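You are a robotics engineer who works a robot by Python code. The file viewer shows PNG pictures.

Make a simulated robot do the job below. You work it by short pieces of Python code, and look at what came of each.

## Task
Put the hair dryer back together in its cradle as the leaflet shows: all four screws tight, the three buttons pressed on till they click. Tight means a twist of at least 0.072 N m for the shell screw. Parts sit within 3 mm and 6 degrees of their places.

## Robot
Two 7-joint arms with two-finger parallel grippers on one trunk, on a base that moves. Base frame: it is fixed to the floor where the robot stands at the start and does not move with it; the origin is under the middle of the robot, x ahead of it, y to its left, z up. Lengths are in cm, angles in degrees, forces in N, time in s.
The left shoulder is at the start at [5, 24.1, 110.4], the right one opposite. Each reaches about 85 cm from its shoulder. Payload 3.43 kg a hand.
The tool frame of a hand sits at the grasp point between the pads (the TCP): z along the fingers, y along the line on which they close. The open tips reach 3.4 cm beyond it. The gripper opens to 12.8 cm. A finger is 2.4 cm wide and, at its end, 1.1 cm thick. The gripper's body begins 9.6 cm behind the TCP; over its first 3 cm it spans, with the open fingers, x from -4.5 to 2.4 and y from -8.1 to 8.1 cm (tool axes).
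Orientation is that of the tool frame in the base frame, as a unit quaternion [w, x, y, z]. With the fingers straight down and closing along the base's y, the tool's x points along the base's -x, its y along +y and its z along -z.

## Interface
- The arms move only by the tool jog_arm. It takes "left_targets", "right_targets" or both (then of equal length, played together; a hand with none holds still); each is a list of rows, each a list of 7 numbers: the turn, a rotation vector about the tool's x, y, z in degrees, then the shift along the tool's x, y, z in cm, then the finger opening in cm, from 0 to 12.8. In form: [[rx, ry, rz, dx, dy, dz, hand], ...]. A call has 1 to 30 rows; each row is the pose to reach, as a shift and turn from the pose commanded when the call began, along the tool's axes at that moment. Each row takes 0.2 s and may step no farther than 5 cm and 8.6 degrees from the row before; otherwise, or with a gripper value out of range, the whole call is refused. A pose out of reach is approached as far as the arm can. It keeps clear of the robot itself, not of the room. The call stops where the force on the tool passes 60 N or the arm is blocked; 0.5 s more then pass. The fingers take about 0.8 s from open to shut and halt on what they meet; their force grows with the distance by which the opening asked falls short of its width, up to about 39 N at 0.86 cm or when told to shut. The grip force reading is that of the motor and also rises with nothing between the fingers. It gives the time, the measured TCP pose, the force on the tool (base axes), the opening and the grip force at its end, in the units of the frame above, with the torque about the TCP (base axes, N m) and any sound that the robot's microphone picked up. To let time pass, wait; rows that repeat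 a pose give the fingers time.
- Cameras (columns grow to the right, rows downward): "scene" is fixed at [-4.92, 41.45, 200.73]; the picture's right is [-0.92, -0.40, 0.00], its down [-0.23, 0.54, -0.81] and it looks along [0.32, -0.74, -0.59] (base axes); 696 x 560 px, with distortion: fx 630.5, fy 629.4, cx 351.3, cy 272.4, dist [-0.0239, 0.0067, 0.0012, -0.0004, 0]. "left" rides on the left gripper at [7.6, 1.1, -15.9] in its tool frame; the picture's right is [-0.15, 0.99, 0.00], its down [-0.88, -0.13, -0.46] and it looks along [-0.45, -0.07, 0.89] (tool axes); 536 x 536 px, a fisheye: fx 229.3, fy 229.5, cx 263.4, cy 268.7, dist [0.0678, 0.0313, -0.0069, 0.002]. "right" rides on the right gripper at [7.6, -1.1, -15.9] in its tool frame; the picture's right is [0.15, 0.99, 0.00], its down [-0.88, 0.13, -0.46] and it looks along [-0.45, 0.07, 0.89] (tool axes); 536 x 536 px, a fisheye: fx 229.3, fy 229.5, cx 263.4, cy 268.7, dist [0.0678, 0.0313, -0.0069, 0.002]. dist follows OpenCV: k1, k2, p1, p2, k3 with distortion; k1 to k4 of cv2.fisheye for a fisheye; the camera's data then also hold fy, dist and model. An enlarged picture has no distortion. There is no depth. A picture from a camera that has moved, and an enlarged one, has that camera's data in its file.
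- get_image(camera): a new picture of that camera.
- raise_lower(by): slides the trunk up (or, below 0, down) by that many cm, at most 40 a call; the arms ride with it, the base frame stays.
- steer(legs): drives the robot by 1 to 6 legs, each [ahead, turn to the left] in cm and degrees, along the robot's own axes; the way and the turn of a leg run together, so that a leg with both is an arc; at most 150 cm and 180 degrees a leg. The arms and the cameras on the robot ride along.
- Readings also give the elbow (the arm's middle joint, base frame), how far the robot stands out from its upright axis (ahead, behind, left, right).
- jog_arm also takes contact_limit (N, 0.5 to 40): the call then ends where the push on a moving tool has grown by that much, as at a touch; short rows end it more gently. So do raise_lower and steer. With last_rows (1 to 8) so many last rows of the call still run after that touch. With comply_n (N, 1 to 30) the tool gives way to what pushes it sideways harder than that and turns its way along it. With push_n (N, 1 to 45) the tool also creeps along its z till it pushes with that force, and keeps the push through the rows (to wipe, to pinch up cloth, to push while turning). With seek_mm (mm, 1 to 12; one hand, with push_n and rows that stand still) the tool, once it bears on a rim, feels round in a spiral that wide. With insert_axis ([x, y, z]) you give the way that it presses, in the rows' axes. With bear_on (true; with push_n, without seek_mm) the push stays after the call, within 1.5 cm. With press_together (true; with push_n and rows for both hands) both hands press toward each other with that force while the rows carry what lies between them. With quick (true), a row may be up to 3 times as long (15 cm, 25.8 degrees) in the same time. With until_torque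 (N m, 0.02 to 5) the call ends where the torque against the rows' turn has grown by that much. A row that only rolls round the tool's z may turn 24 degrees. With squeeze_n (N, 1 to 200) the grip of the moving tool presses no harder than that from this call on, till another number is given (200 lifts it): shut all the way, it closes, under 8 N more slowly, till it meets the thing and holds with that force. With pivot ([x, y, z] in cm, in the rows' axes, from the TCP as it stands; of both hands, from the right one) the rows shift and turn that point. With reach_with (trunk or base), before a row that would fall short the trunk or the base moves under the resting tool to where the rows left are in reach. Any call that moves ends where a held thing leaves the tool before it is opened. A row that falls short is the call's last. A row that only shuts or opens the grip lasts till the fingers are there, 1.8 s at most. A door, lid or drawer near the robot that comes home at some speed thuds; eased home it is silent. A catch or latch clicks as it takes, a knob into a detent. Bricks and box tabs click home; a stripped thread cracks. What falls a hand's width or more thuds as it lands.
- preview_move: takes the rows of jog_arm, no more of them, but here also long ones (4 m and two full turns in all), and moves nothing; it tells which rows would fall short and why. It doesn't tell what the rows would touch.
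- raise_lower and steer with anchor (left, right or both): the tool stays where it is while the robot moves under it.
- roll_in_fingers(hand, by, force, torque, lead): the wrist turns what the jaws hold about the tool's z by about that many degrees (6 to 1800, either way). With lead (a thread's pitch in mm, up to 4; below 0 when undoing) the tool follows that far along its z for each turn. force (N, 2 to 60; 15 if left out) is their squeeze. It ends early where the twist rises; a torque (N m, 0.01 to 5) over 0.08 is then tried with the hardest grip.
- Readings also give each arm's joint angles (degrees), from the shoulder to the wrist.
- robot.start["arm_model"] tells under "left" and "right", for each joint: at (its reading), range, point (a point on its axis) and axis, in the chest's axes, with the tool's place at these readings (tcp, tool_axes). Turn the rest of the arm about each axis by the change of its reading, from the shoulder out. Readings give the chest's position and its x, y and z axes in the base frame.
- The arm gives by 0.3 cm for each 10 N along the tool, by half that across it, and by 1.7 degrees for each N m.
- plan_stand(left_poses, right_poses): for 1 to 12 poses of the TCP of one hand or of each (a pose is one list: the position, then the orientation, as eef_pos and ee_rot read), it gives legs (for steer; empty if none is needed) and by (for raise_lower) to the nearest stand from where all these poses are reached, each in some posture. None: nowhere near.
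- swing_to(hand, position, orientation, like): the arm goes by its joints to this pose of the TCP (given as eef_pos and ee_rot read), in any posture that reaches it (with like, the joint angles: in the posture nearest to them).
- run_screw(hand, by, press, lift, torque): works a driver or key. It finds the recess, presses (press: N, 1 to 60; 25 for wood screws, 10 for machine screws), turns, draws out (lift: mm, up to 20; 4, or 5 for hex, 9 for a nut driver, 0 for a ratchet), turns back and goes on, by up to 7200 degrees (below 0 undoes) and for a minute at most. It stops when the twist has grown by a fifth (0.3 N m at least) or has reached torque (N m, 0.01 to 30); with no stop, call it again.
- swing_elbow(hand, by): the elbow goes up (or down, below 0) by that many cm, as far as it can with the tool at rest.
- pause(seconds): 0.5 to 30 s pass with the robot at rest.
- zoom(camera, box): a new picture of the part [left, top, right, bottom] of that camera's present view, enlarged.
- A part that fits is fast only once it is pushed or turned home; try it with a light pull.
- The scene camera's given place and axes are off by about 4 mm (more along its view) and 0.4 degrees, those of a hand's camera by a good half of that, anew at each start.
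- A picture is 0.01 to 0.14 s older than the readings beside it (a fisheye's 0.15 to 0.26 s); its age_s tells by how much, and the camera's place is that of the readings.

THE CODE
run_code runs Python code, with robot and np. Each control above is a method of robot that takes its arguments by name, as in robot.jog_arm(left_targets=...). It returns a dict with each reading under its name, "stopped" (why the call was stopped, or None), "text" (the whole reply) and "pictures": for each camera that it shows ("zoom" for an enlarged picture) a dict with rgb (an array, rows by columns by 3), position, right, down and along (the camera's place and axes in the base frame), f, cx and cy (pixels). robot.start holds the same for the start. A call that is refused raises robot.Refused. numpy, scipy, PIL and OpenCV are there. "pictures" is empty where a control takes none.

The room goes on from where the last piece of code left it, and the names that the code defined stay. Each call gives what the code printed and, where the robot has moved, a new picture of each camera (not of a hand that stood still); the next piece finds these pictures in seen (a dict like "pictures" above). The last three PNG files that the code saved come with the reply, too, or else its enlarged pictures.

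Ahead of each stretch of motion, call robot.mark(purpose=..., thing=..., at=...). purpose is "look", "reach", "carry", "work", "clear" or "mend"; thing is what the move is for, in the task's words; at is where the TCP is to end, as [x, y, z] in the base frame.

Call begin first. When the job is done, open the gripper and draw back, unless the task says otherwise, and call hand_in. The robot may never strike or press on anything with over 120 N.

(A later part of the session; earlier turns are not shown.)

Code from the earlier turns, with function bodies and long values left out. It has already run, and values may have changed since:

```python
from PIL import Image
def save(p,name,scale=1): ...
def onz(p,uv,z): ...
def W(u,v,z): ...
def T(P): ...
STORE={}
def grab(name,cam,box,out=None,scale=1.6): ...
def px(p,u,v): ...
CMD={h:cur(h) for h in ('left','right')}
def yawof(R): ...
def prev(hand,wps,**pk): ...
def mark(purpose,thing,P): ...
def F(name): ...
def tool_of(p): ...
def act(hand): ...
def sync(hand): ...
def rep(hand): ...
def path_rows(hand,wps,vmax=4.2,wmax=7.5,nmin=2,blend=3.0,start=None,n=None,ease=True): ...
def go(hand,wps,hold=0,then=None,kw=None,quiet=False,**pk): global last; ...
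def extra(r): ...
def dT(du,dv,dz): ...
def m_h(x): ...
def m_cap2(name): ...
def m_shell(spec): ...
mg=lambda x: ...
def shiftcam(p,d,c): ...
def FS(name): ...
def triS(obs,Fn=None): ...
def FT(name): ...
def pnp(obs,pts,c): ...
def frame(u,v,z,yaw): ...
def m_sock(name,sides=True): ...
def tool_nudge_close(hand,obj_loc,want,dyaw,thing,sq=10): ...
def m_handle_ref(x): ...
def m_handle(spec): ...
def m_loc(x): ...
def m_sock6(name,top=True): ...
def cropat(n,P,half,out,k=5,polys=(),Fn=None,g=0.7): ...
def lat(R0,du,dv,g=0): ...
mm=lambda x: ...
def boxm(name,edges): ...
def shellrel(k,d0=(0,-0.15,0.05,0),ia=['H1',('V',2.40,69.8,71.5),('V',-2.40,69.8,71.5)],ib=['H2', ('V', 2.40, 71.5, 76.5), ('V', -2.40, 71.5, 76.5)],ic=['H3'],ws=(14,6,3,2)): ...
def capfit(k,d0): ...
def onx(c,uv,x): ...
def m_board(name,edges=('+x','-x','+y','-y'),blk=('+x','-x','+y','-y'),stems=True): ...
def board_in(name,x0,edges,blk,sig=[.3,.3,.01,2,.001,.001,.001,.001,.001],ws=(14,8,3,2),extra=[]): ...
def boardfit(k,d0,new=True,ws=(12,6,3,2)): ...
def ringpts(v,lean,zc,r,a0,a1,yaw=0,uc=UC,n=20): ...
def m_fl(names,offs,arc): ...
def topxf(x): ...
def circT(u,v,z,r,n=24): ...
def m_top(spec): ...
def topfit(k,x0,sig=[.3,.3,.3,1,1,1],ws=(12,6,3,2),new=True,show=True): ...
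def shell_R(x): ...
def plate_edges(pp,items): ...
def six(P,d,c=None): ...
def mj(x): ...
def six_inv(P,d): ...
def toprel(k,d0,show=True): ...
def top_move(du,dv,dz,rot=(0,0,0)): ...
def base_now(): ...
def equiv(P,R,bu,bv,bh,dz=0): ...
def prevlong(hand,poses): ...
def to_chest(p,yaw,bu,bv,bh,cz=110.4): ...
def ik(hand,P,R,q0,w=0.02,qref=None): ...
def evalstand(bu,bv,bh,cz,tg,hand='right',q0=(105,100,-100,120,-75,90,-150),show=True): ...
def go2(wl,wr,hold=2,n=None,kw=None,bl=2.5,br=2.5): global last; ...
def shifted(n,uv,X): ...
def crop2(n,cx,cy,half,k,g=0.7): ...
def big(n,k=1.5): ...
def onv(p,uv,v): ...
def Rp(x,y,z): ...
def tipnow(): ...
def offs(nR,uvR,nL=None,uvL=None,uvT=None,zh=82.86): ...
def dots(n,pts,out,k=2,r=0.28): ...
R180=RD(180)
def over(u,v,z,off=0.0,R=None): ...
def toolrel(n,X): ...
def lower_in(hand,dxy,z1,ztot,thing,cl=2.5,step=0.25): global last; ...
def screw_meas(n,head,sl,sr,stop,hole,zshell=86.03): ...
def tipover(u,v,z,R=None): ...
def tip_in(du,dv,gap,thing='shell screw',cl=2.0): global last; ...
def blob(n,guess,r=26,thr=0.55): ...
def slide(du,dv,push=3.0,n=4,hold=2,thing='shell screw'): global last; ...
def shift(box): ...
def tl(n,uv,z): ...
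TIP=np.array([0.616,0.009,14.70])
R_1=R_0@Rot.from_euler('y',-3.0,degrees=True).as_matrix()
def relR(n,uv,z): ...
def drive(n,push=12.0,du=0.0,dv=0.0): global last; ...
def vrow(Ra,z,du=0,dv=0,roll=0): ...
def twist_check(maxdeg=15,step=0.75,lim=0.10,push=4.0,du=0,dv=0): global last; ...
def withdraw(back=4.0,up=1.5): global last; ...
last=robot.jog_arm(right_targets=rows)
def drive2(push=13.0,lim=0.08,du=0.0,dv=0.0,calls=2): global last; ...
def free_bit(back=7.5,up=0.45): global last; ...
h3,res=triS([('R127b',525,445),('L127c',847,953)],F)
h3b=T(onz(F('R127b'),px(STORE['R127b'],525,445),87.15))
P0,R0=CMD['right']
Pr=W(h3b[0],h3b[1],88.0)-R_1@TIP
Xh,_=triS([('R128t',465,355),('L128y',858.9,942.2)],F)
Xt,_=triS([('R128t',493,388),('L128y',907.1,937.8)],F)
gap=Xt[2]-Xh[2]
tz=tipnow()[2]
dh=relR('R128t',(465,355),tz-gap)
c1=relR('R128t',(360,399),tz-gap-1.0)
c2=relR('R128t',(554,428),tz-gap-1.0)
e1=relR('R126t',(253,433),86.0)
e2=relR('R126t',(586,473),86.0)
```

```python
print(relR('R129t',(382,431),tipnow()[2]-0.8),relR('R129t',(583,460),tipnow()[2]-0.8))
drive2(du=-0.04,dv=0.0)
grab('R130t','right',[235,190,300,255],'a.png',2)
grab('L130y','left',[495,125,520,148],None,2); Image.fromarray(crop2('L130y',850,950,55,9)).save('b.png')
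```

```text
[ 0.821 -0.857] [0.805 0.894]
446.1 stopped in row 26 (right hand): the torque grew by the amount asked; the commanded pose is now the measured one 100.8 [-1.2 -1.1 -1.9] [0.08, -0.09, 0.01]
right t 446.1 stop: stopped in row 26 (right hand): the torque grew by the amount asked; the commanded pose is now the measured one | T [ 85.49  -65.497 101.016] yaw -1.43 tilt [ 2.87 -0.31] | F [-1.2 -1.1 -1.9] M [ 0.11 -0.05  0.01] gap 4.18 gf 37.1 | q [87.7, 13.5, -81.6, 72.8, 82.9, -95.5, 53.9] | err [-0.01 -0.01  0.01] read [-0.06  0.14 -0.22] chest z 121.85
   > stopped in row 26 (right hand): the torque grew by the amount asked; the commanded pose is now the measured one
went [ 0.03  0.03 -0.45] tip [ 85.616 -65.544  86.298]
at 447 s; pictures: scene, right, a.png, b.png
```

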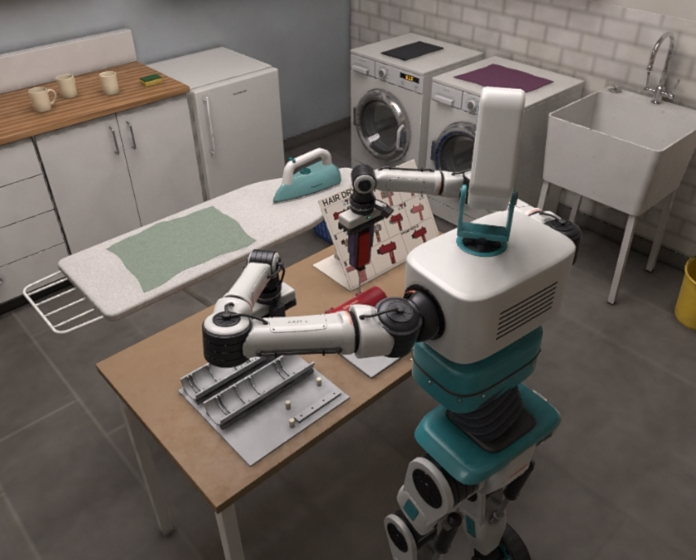

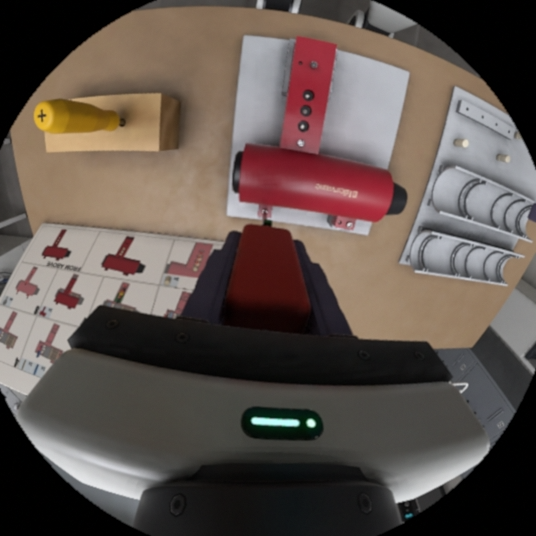

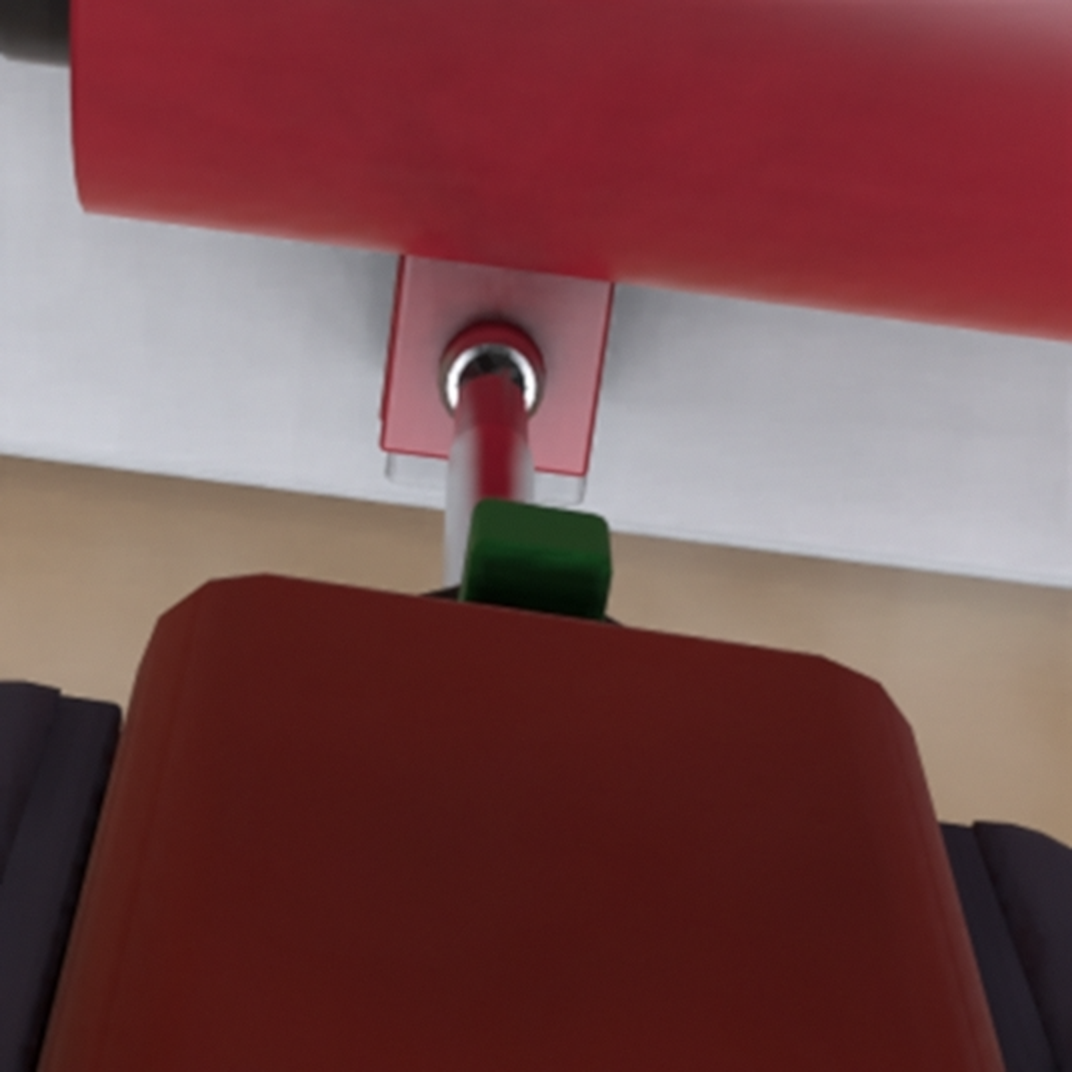

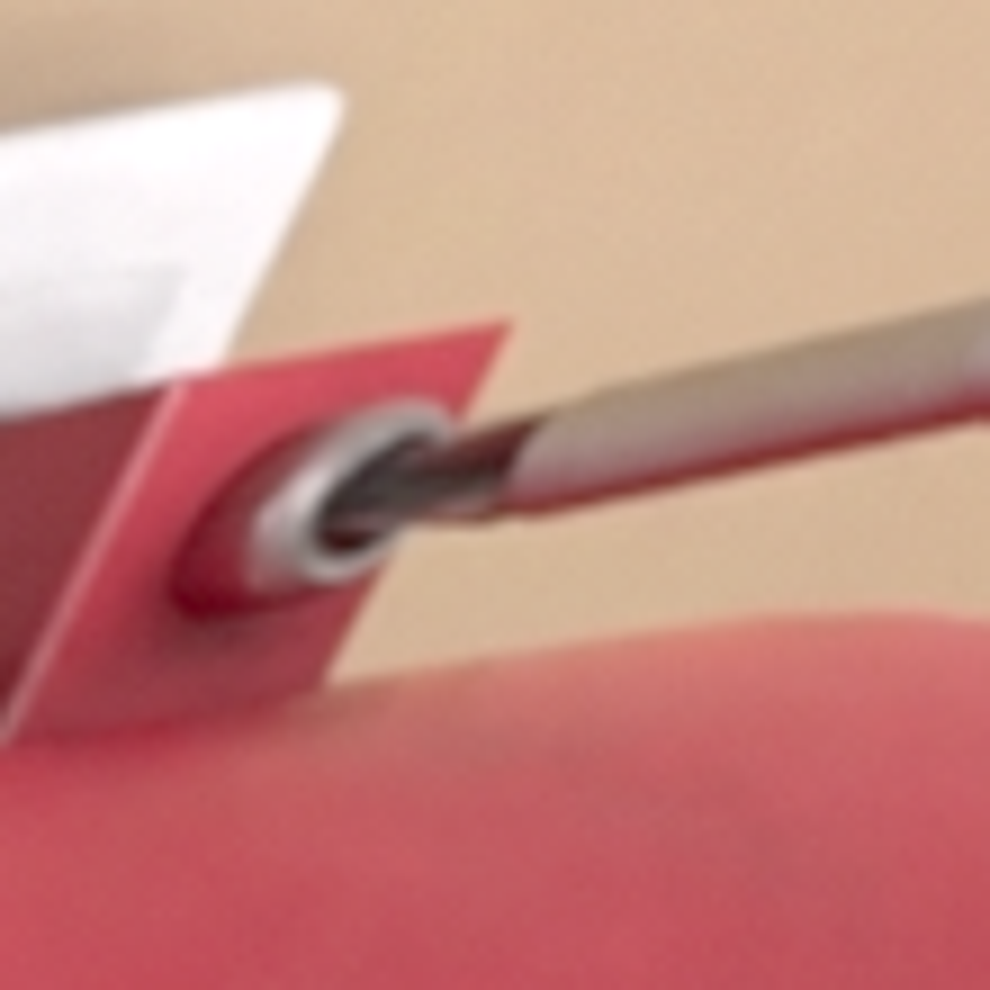

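```python
print(last['text'])
grab('R131t','right',[235,190,300,255],'R131t.png',2)
grab('L131y','left',[495,125,520,148],None,2)
Image.fromarray(crop2('L131y',850,950,55,9)).save('L131c.png')
print(T(tipnow()))
```

```text
time: 446.1
left_eef_pos: [58.78, -55.08, 96.59]
left_ee_rot: [0.001, 0.979, -0.203, 0.0]
left_wrist_force: [-0.5, -0.2, 0.5]
left_torque: [0.0, 0.01, -0.02]
left_finger_gap: 2.66
left_grip_force: 0.1
left_joint angles: [104.2, 67.9, -110.2, 114.9, -88.1, 81.3, 52.3]
left_elbow: [49.6, -26.62, 124.74]
right_eef_pos: [52.12, -94.09, 100.8]
right_ee_rot: [0.024, 0.217, 0.976, -0.008]
right_wrist_force: [-1.5, -0.5, -1.9]
right_torque: [0.08, -0.09, 0.01]
right_finger_gap: 4.18
right_grip_force: 37.1
right_joint angles: [87.7, 13.5, -81.6, 72.8, 82.9, -95.5, 53.9]
right_elbow: [23.96, -106.28, 120.91]
right joints allow a turn about the tool's z of: [120.0, -220.0]
trunk travel left (down, up): [-39.1, 1.0]
robot x, y, heading: [8.08, -63.26, -29.8]
stands out: [58.0, 28.0, 58.9, 36.0]
chest position: [7.79, -63.07, 121.85]
chest axes: [[0.8679, -0.4968, 0.0002], [0.4968, 0.8679, -0.0001], [-0.0001, 0.0002, 1.0]]
stopped in row 26 (right hand): the torque grew by the amount asked; the commanded pose is now the measured one
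[ 85.519 -65.454  86.   ]
at 447 s; pictures: R131t.png, L131c.png
```

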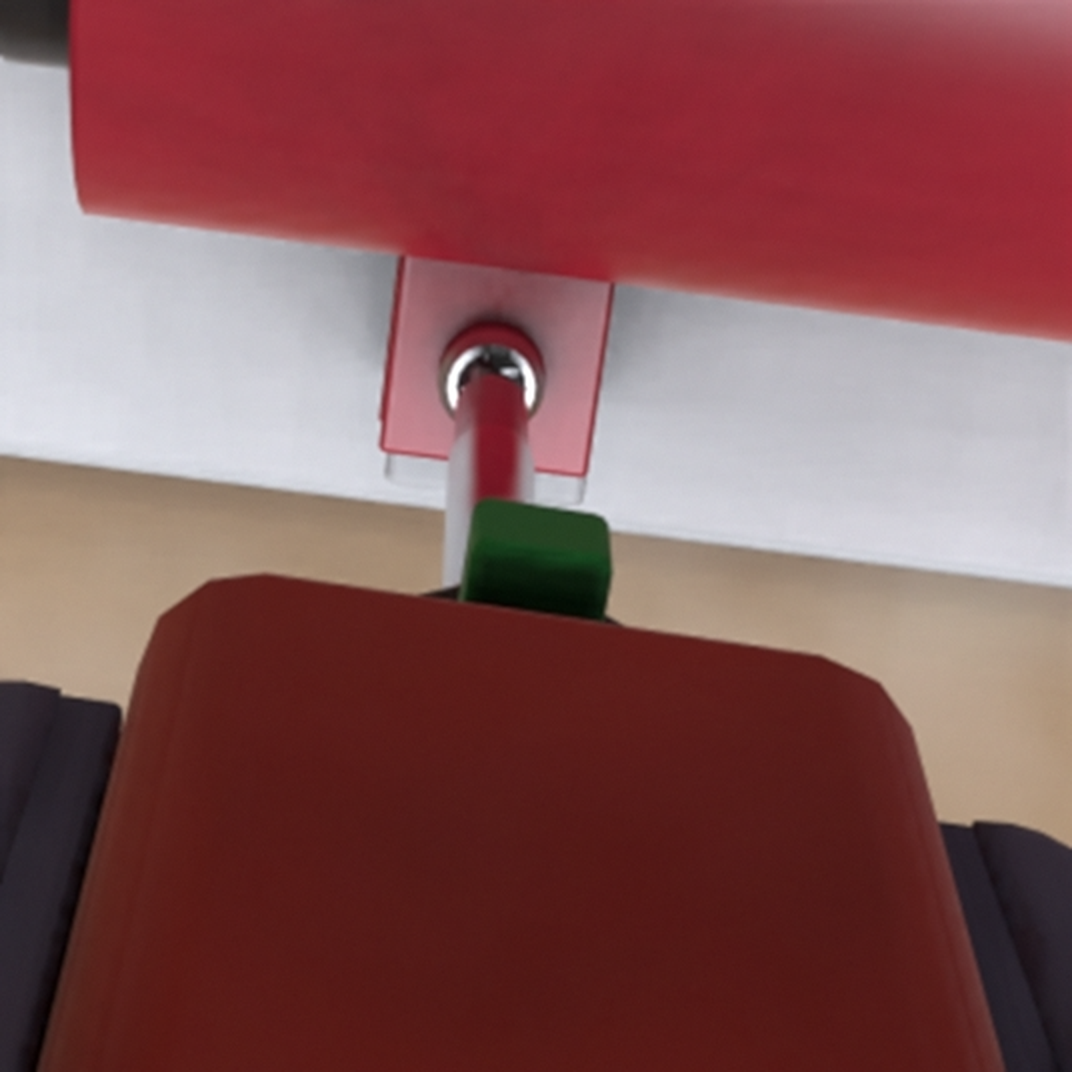

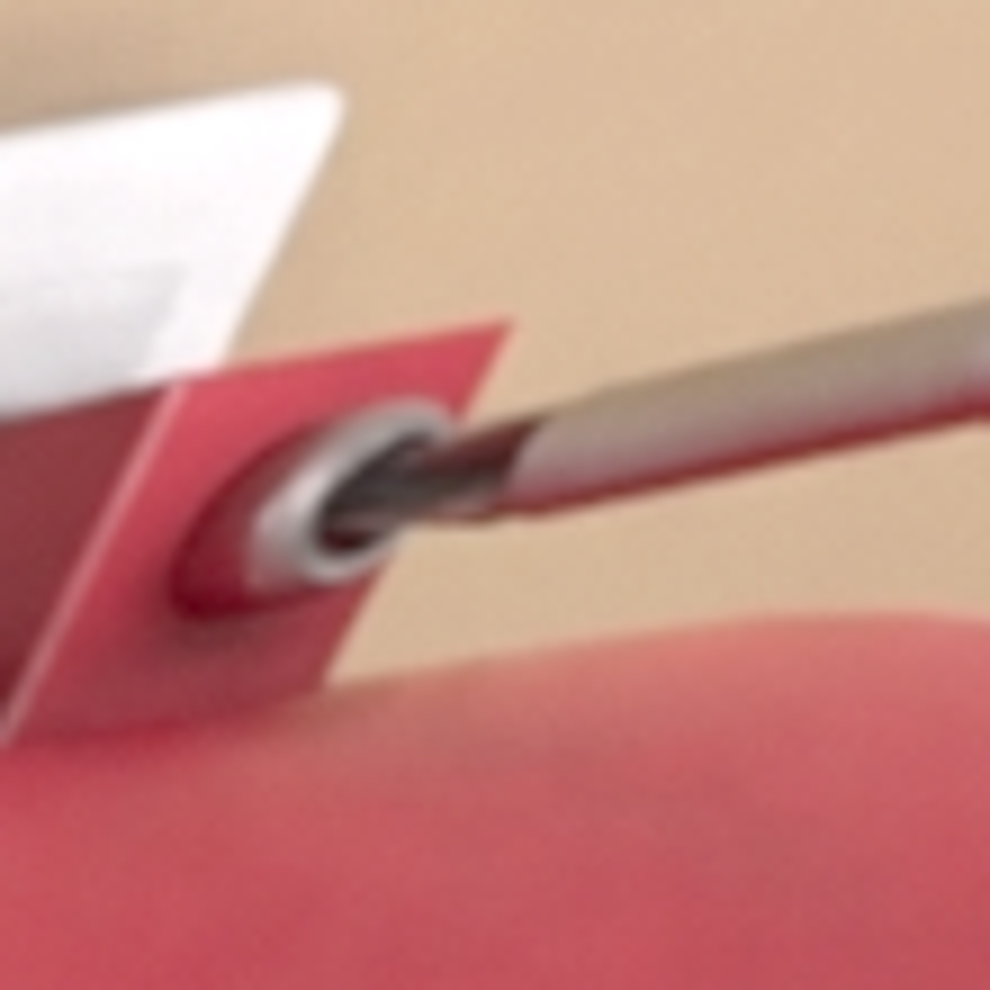

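```python
print([k for k in STORE if k[1:4].isdigit() and int(k[1:4])>=118])
for k in STORE:
    if k[0]=='R' and k[1:4].isdigit() and int(k[1:4])>=118:
        P,R=tool_of(STORE[k]); print(k,T(P+R@TIP).round(2),round(yawof(R),1))
ims=[crop2(k,493,388,45,5) for k in ['R130t','R131t']]
Image.fromarray(np.hstack(ims)).save('cmp.png')
```

```text
['R118t', 'L118a', 'R119t', 'L119a', 'R120t', 'L120a', 'R121t', 'R121b', 'L121b', 'L121c', 'L122a', 'R122t', 'L122b', 'R123t', 'L123y', 'R124t', 'L124y', 'R125t', 'L125y', 'R126t', 'L126y', 'L127y', 'R127b', 'L127c', 'R128t', 'L128y', 'R129t', 'L129y', 'R130t', 'L130y', 'R131t', 'L131y']
R118t [ 76.15 -62.32  86.19] -15.7
R119t [ 76.32 -62.13  86.01] -67.8
R120t [ 76.18 -62.17  86.11] -74.2
R121t [ 76.2  -62.26  86.24] -70.5
R121b [ 76.2  -62.26  86.24] -70.5
R122t [ 76.3  -62.32  86.43] -67.7
R123t [ 85.5  -53.79  88.05] 0.3
R124t [ 85.52 -53.92  87.  ] 0.3
R125t [ 85.53 -53.56  87.  ] 0.3
R126t [ 85.59 -53.5   86.12] -1.1
R127b [ 85.49 -53.49  86.6 ] 6.0
R128t [ 85.49 -65.38  87.84] 0.2
R129t [ 85.55 -65.52  86.74] 0.2
R130t [ 85.61 -65.55  86.31] -1.4
R131t [ 85.52 -65.45  86.  ] -1.4
at 447 s; pictures: cmp.png
```

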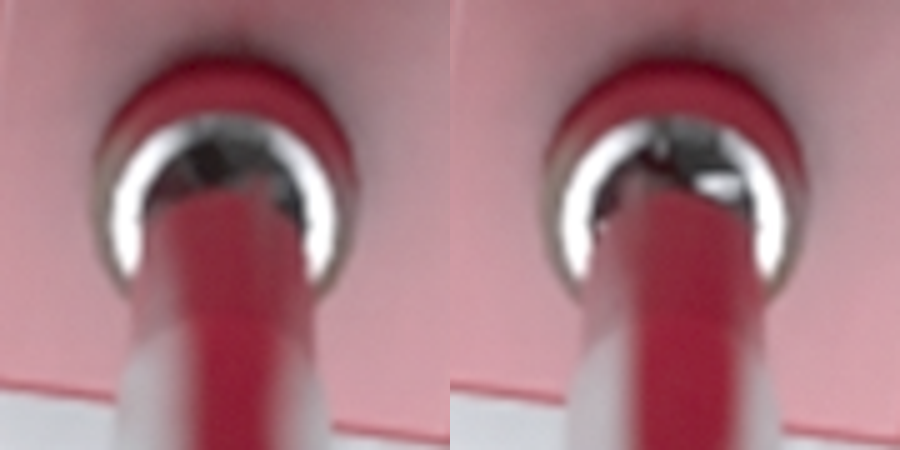

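```python
twist_check(maxdeg=22.5,step=0.75,lim=0.10,push=3.5)
print(last['right_torque'])
grab('R132t','right',[235,190,300,255],None,2)
grab('L132y','left',[495,125,520,148],None,2)
Image.fromarray(np.hstack([crop2(k,493,388,45,5) for k in ['R131t','R132t']])).save('cmp.png')
Image.fromarray(np.hstack([crop2(k,850,950,55,8) for k in ['L131y','L132y']])).save('cmp2.png')
```

```text
right t 449.7 stop: stopped in row 8 (right hand): the torque grew by the amount asked; the commanded pose is now the measured one | T [ 85.376 -65.462 100.844] yaw -6.49 tilt [ 3.21 -0.53] | F [-0.1 -0.1 -1.7] M [-0.01 -0.04  0.12] gap 4.18 gf 37.4 | q [87.3, 13.9, -81.2, 73.8, 82.3, -95.4, 59.4] | err [0. 0. 0.] read [-0.08 -0.05 -0.22] chest z 121.86
   > stopped in row 8 (right hand): the torque grew by the amount asked; the commanded pose is now the measured one
turned 5.11 tip [ 85.59  -65.519  86.132]
[-0.02, -0.03, 0.12]
at 450 s; pictures: scene, right, cmp.png, cmp2.png
```

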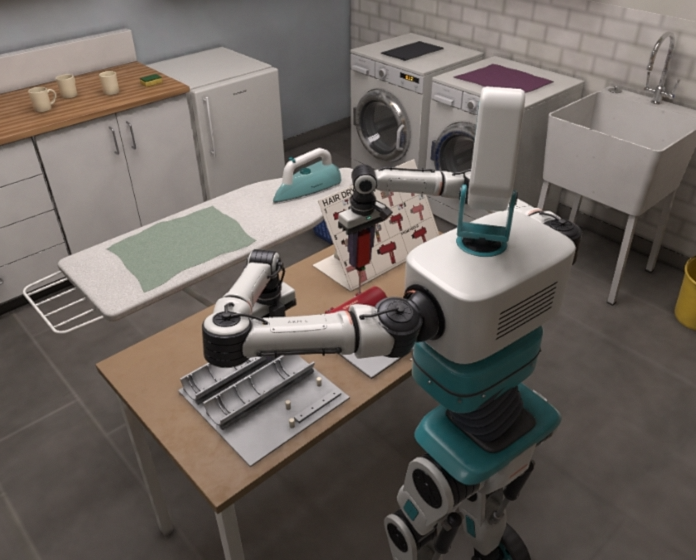

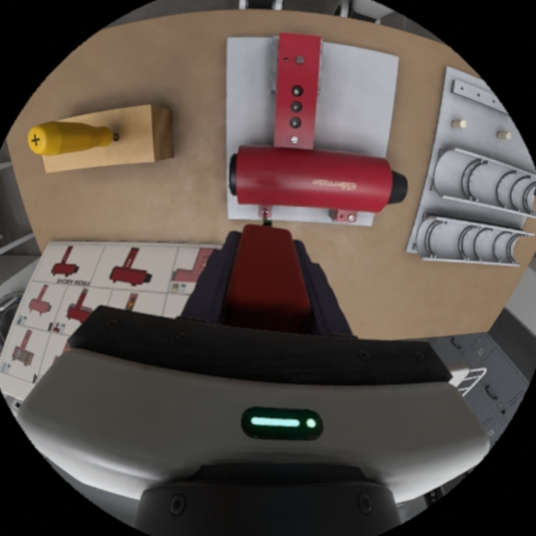

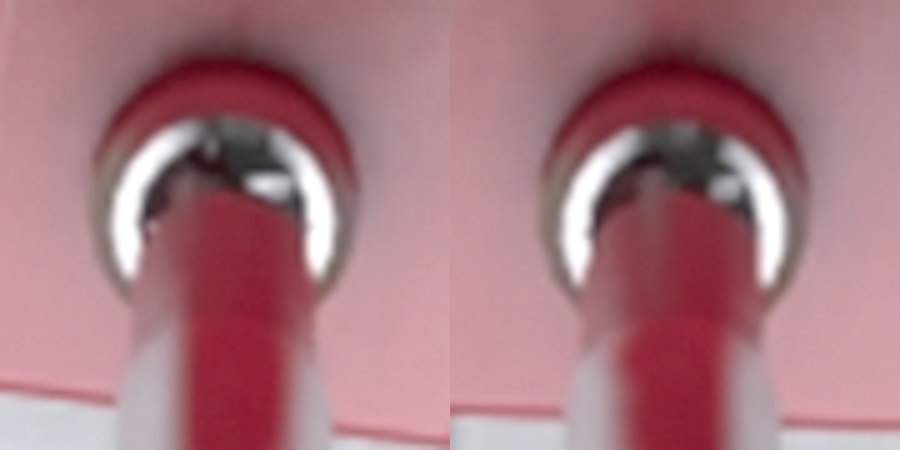

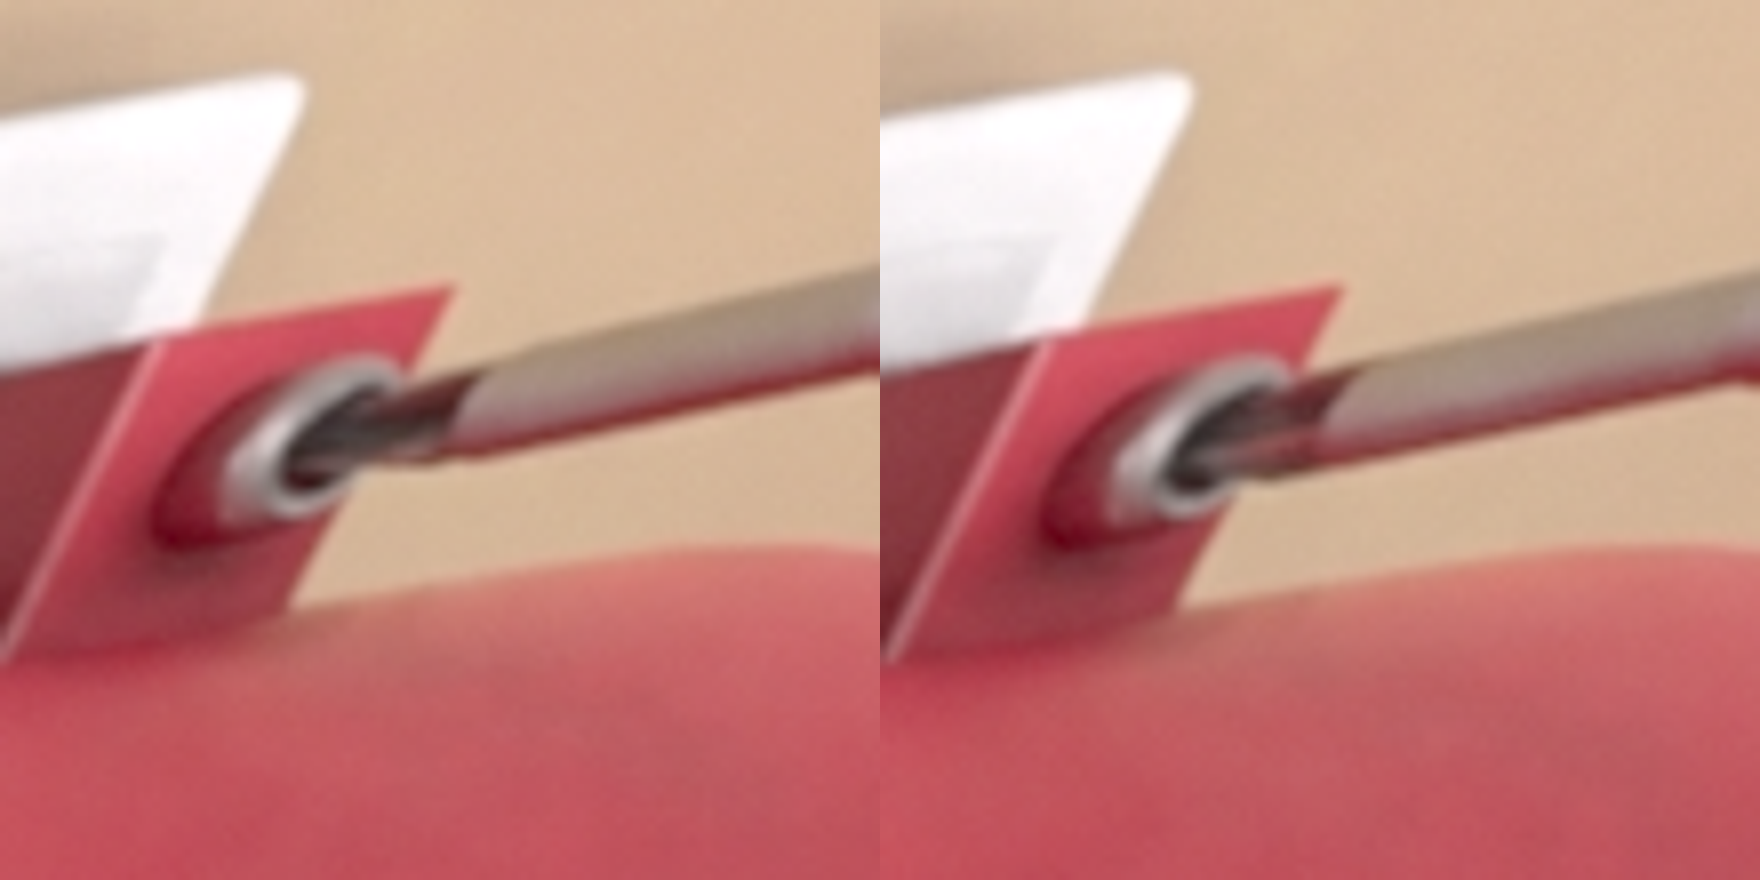

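```python
free_bit()
grab('R133t','right',[235,190,300,255],None,2)
grab('L133y','left',[495,125,520,148],None,2)
Image.fromarray(np.hstack([crop2(k,493,388,45,5) for k in ['R132t','R133t']])).save('cmp.png')
Image.fromarray(np.hstack([crop2(k,850,950,55,8) for k in ['L132y','L133y']])).save('cmp2.png')
```

```text
right t 451.6 stop: None | T [ 85.482 -65.564 101.326] yaw 1.02 tilt [2.97 0.07] | F [ 0.  -0.5 -2.6] M [0.   0.04 0.01] gap 4.18 gf 36.8 | q [87.5, 14.0, -80.8, 73.4, 82.7, -95.7, 51.5] | err [0. 0. 0.] read [ 0.02  0.17 -0.14] chest z 121.87
   > left_mean force: [-0.13, -0.06, -0.19]
   > right_mean force: [-0.28, -0.04, -2.84]
went [ 0.11 -0.1   0.48] tip [ 85.629 -65.547  86.614]
at 452 s; pictures: scene, right, cmp.png, cmp2.png
```

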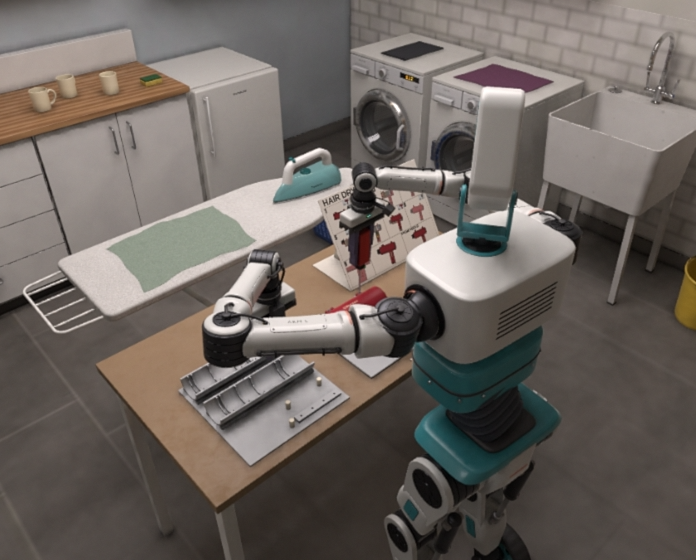

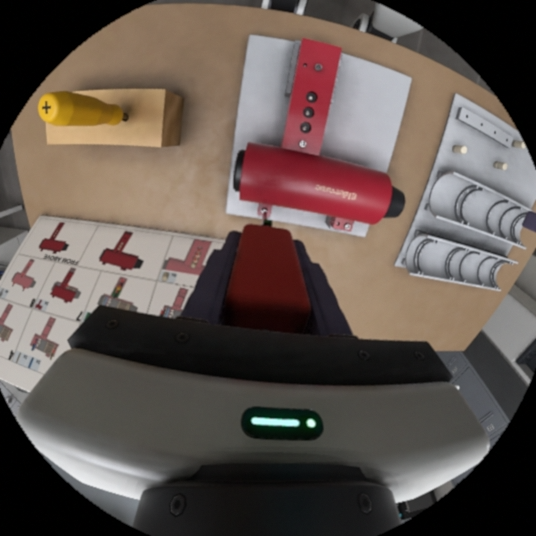

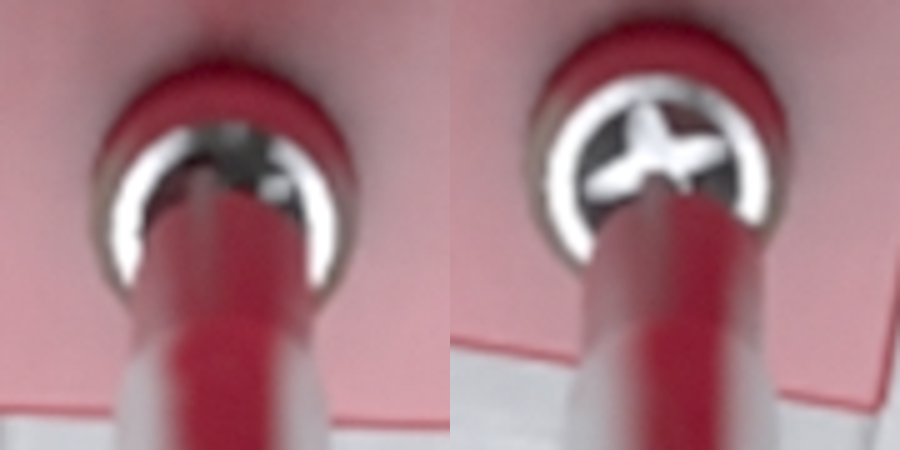

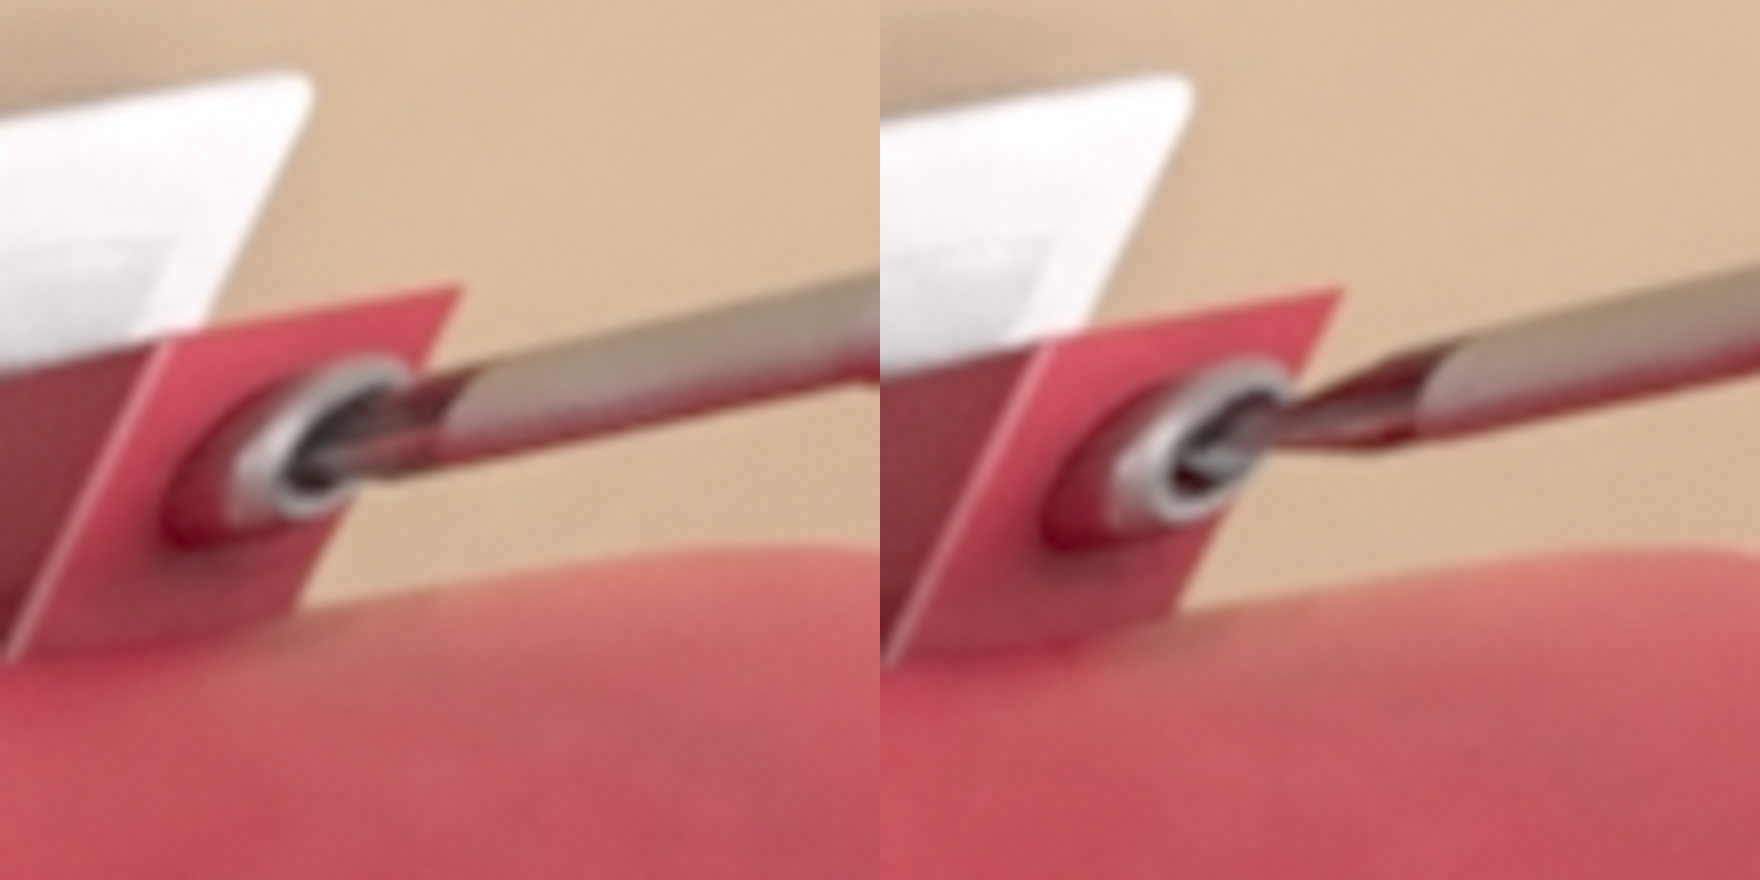

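```python
p=grab('R133b','right',[0,40,240,280],None,1)
print(T(CMD['left'][0]),T(CMD['right'][0]))
save(STORE['R70a'],'R70a.png',1); save(STORE['R70t'],'R70t.png',1); save(p,'R133b.png',1.6)
```

```text
[ 76.  -27.   96.5] [ 85.482 -65.564 101.326]
at 452 s; pictures: R70a.png, R70t.png, R133b.png
```

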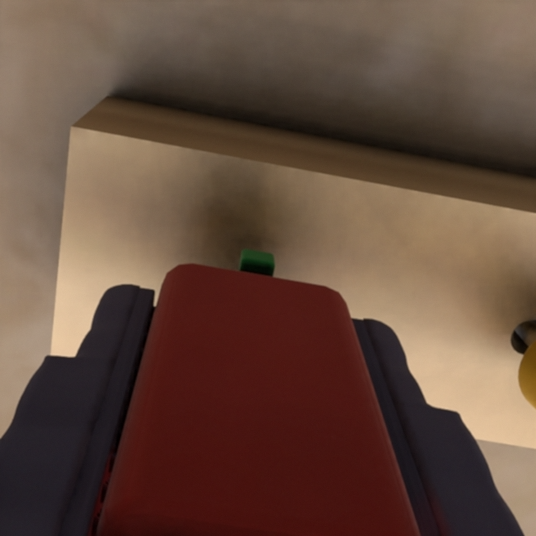

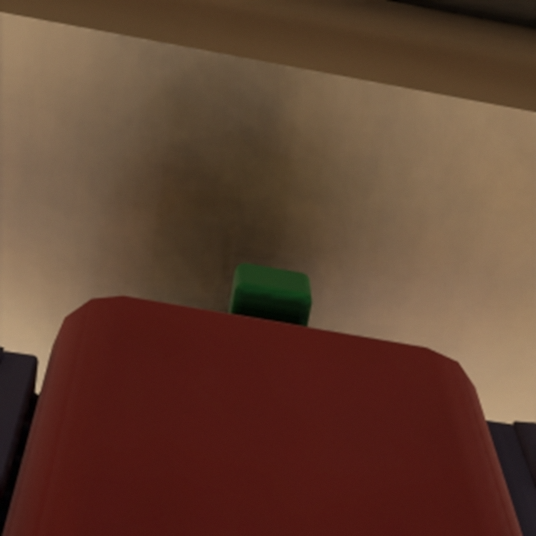

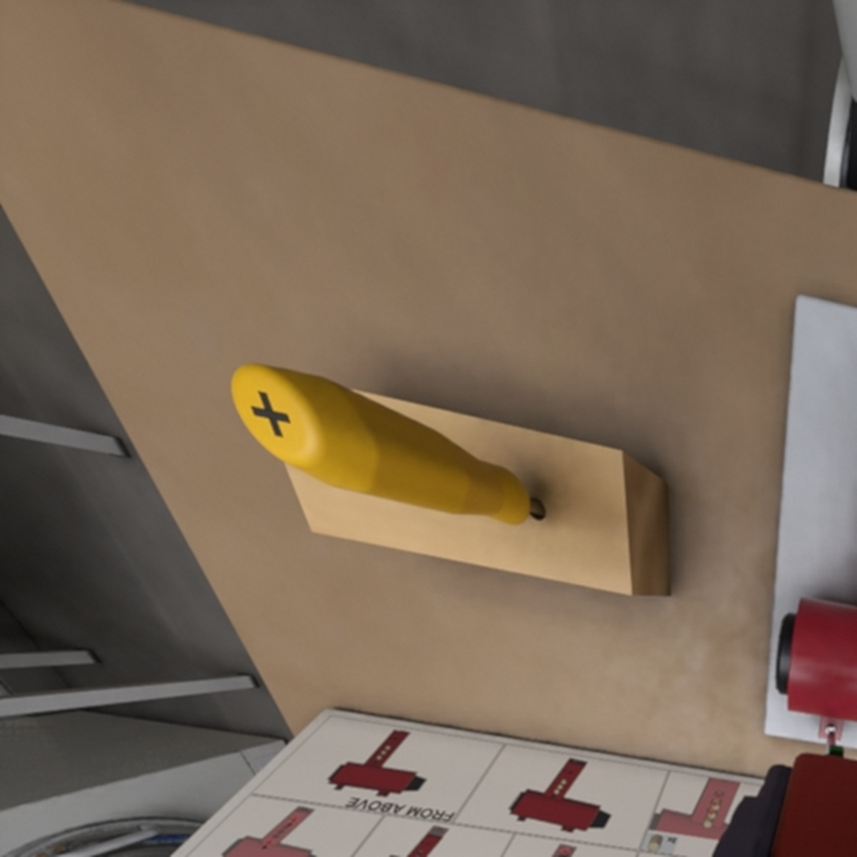

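```python
p=STORE['R133b']
for uv,z in [((330,710),80.4),((760,778),80.4),((622,451),87.5),((632,595),87.5),((311,532),87.5),((536,508),87.5),((270,413),100)]:
    print(uv,T(onz(F('R133b'),px(p,*uv),z)).round(2))
def dtip(u,v,z,R=None):
    R=R_1 if R is None else R
    return W(u,v,z)-R@TIP
wr=[(dtip(85.6,-65.6,91.3),R_1,0,3.0),(dtip(83.0,-86,91.3),R_1,0),(dtip(79.5,-92.5,91),R_1,0),(dtip(74.73,-93.25,90.0),R_1,0,3.0),(dtip(74.73,-93.25,88.8),R_1,0,1.5)]
wl=[(over(68.585,-25.15,90.5),R180,2.6),(over(68.585,-25.15,87.2),R180,2.6,2.0)]
prev('right',wr,blend=2.5); prev('left',wl,blend=2.5)
rows,ab=path_rows('right',wr,blend=2.5)
for P,R,g in ab: 
    t=T(P+R@TIP); print(t.round(1), 'dist yellow',np.hypot(t[0]-74.67,t[1]+84.6).round(1))
```

```text
(330, 710) [ 179.71 -112.08   80.4 ]
(760, 778) [213.07  66.35  80.4 ]
(622, 451) [ 82.59 -53.78  87.5 ]
(632, 595) [105.33 -42.93  87.5 ]
(311, 532) [101.19 -93.47  87.5 ]
(536, 508) [ 91.82 -62.27  87.5 ]
(270, 413) [ 81.68 -82.2  100.  ]
13 every row is in reach
6 every row is in reach
[ 85.6 -65.6  87.3] dist yellow 22.0
[ 85.6 -65.6  89.5] dist yellow 21.9
[ 85.4 -67.3  91.2] dist yellow 20.4
[ 84.9 -71.2  91.3] dist yellow 16.8
[ 84.4 -75.2  91.3] dist yellow 13.5
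[ 83.9 -79.3  91.3] dist yellow 10.6
[ 83.3 -83.3  91.3] dist yellow 8.8
[ 82.3 -87.2  91.2] dist yellow 8.0
[ 80.4 -90.7  91.1] dist yellow 8.4
[ 78.  -92.7  90.7] dist yellow 8.8
[ 75.5 -93.1  90. ] dist yellow 8.6
[ 74.7 -93.2  89.2] dist yellow 8.7
[ 74.7 -93.2  88.8] dist yellow 8.7
at 452 s; pictures: scene
```

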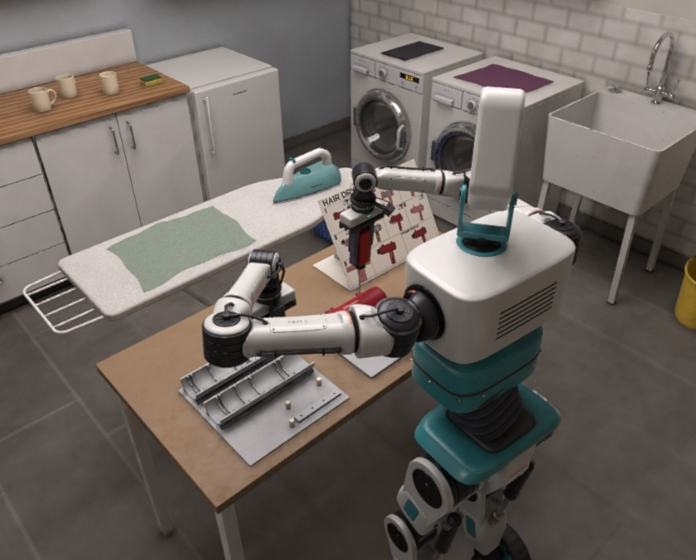

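```python
p=STORE['R133b']; p['scale']=1.6
for uv,z in [((330,710),80.4),((760,778),80.4),((622,451),87.5),((632,595),87.5),((311,532),87.5),((536,508),87.5),((270,413),100)]:
    print(uv,T(onz(F('R133b'),px(p,*uv),z)).round(2))
```

```text
(330, 710) [  93.2  -111.27   80.4 ]
(760, 778) [ 93.21 -71.58  80.4 ]
(622, 451) [ 71.89 -79.7   87.5 ]
(632, 595) [ 78.8  -79.75  87.5 ]
(311, 532) [ 78.69 -98.6   87.5 ]
(536, 508) [ 75.26 -84.93  87.5 ]
(270, 413) [ 75.04 -84.68 100.  ]
at 452 s; pictures: none, as the robot has not moved
```

```python
mark('carry','electric driver',dtip(74.73,-93.25,88.8))
go2(wl,wr,hold=2,n=16)
grab('R134t','right',[235,190,300,255],'R134t.png',2)
grab('L134a','left',[215,195,315,295],'L134a.png',2)
```

```text
left t 455.3 stop: None | T [ 68.672 -25.056  87.28 ] yaw 180.15 tilt [ 0.13 -0.12] | F [ 0.   0.7 -0.2] M [0.03 0.03 0.  ] gap 2.66 gf 0.1 | q [92.4, 77.0, -117.2, 125.6, -104.7, 69.6, 57.5] | err [-0.09 -0.03  0.08] read [ 0.02 -0.09 -0.04] chest z 122.31
right t 455.3 stop: None | T [ 74.379 -93.181 103.395] yaw -0.19 tilt [3.03 0.03] | F [-0.7  0.3 -3.4] M [-0.02  0.01 -0.03] gap 4.18 gf 37.3 | q [83.4, 63.5, -73.4, 103.3, 87.9, -98.5, 33.0] | err [-0.2   0.08 -0.12] read [ 0.05  0.04 -0.1 ] chest z 122.31
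   > left_mean force: [-0.14, 0.28, -0.15]
   > right_mean force: [0.16, -0.35, -3.36]
at 455 s; pictures: scene, right, left, R134t.png, L134a.png
```

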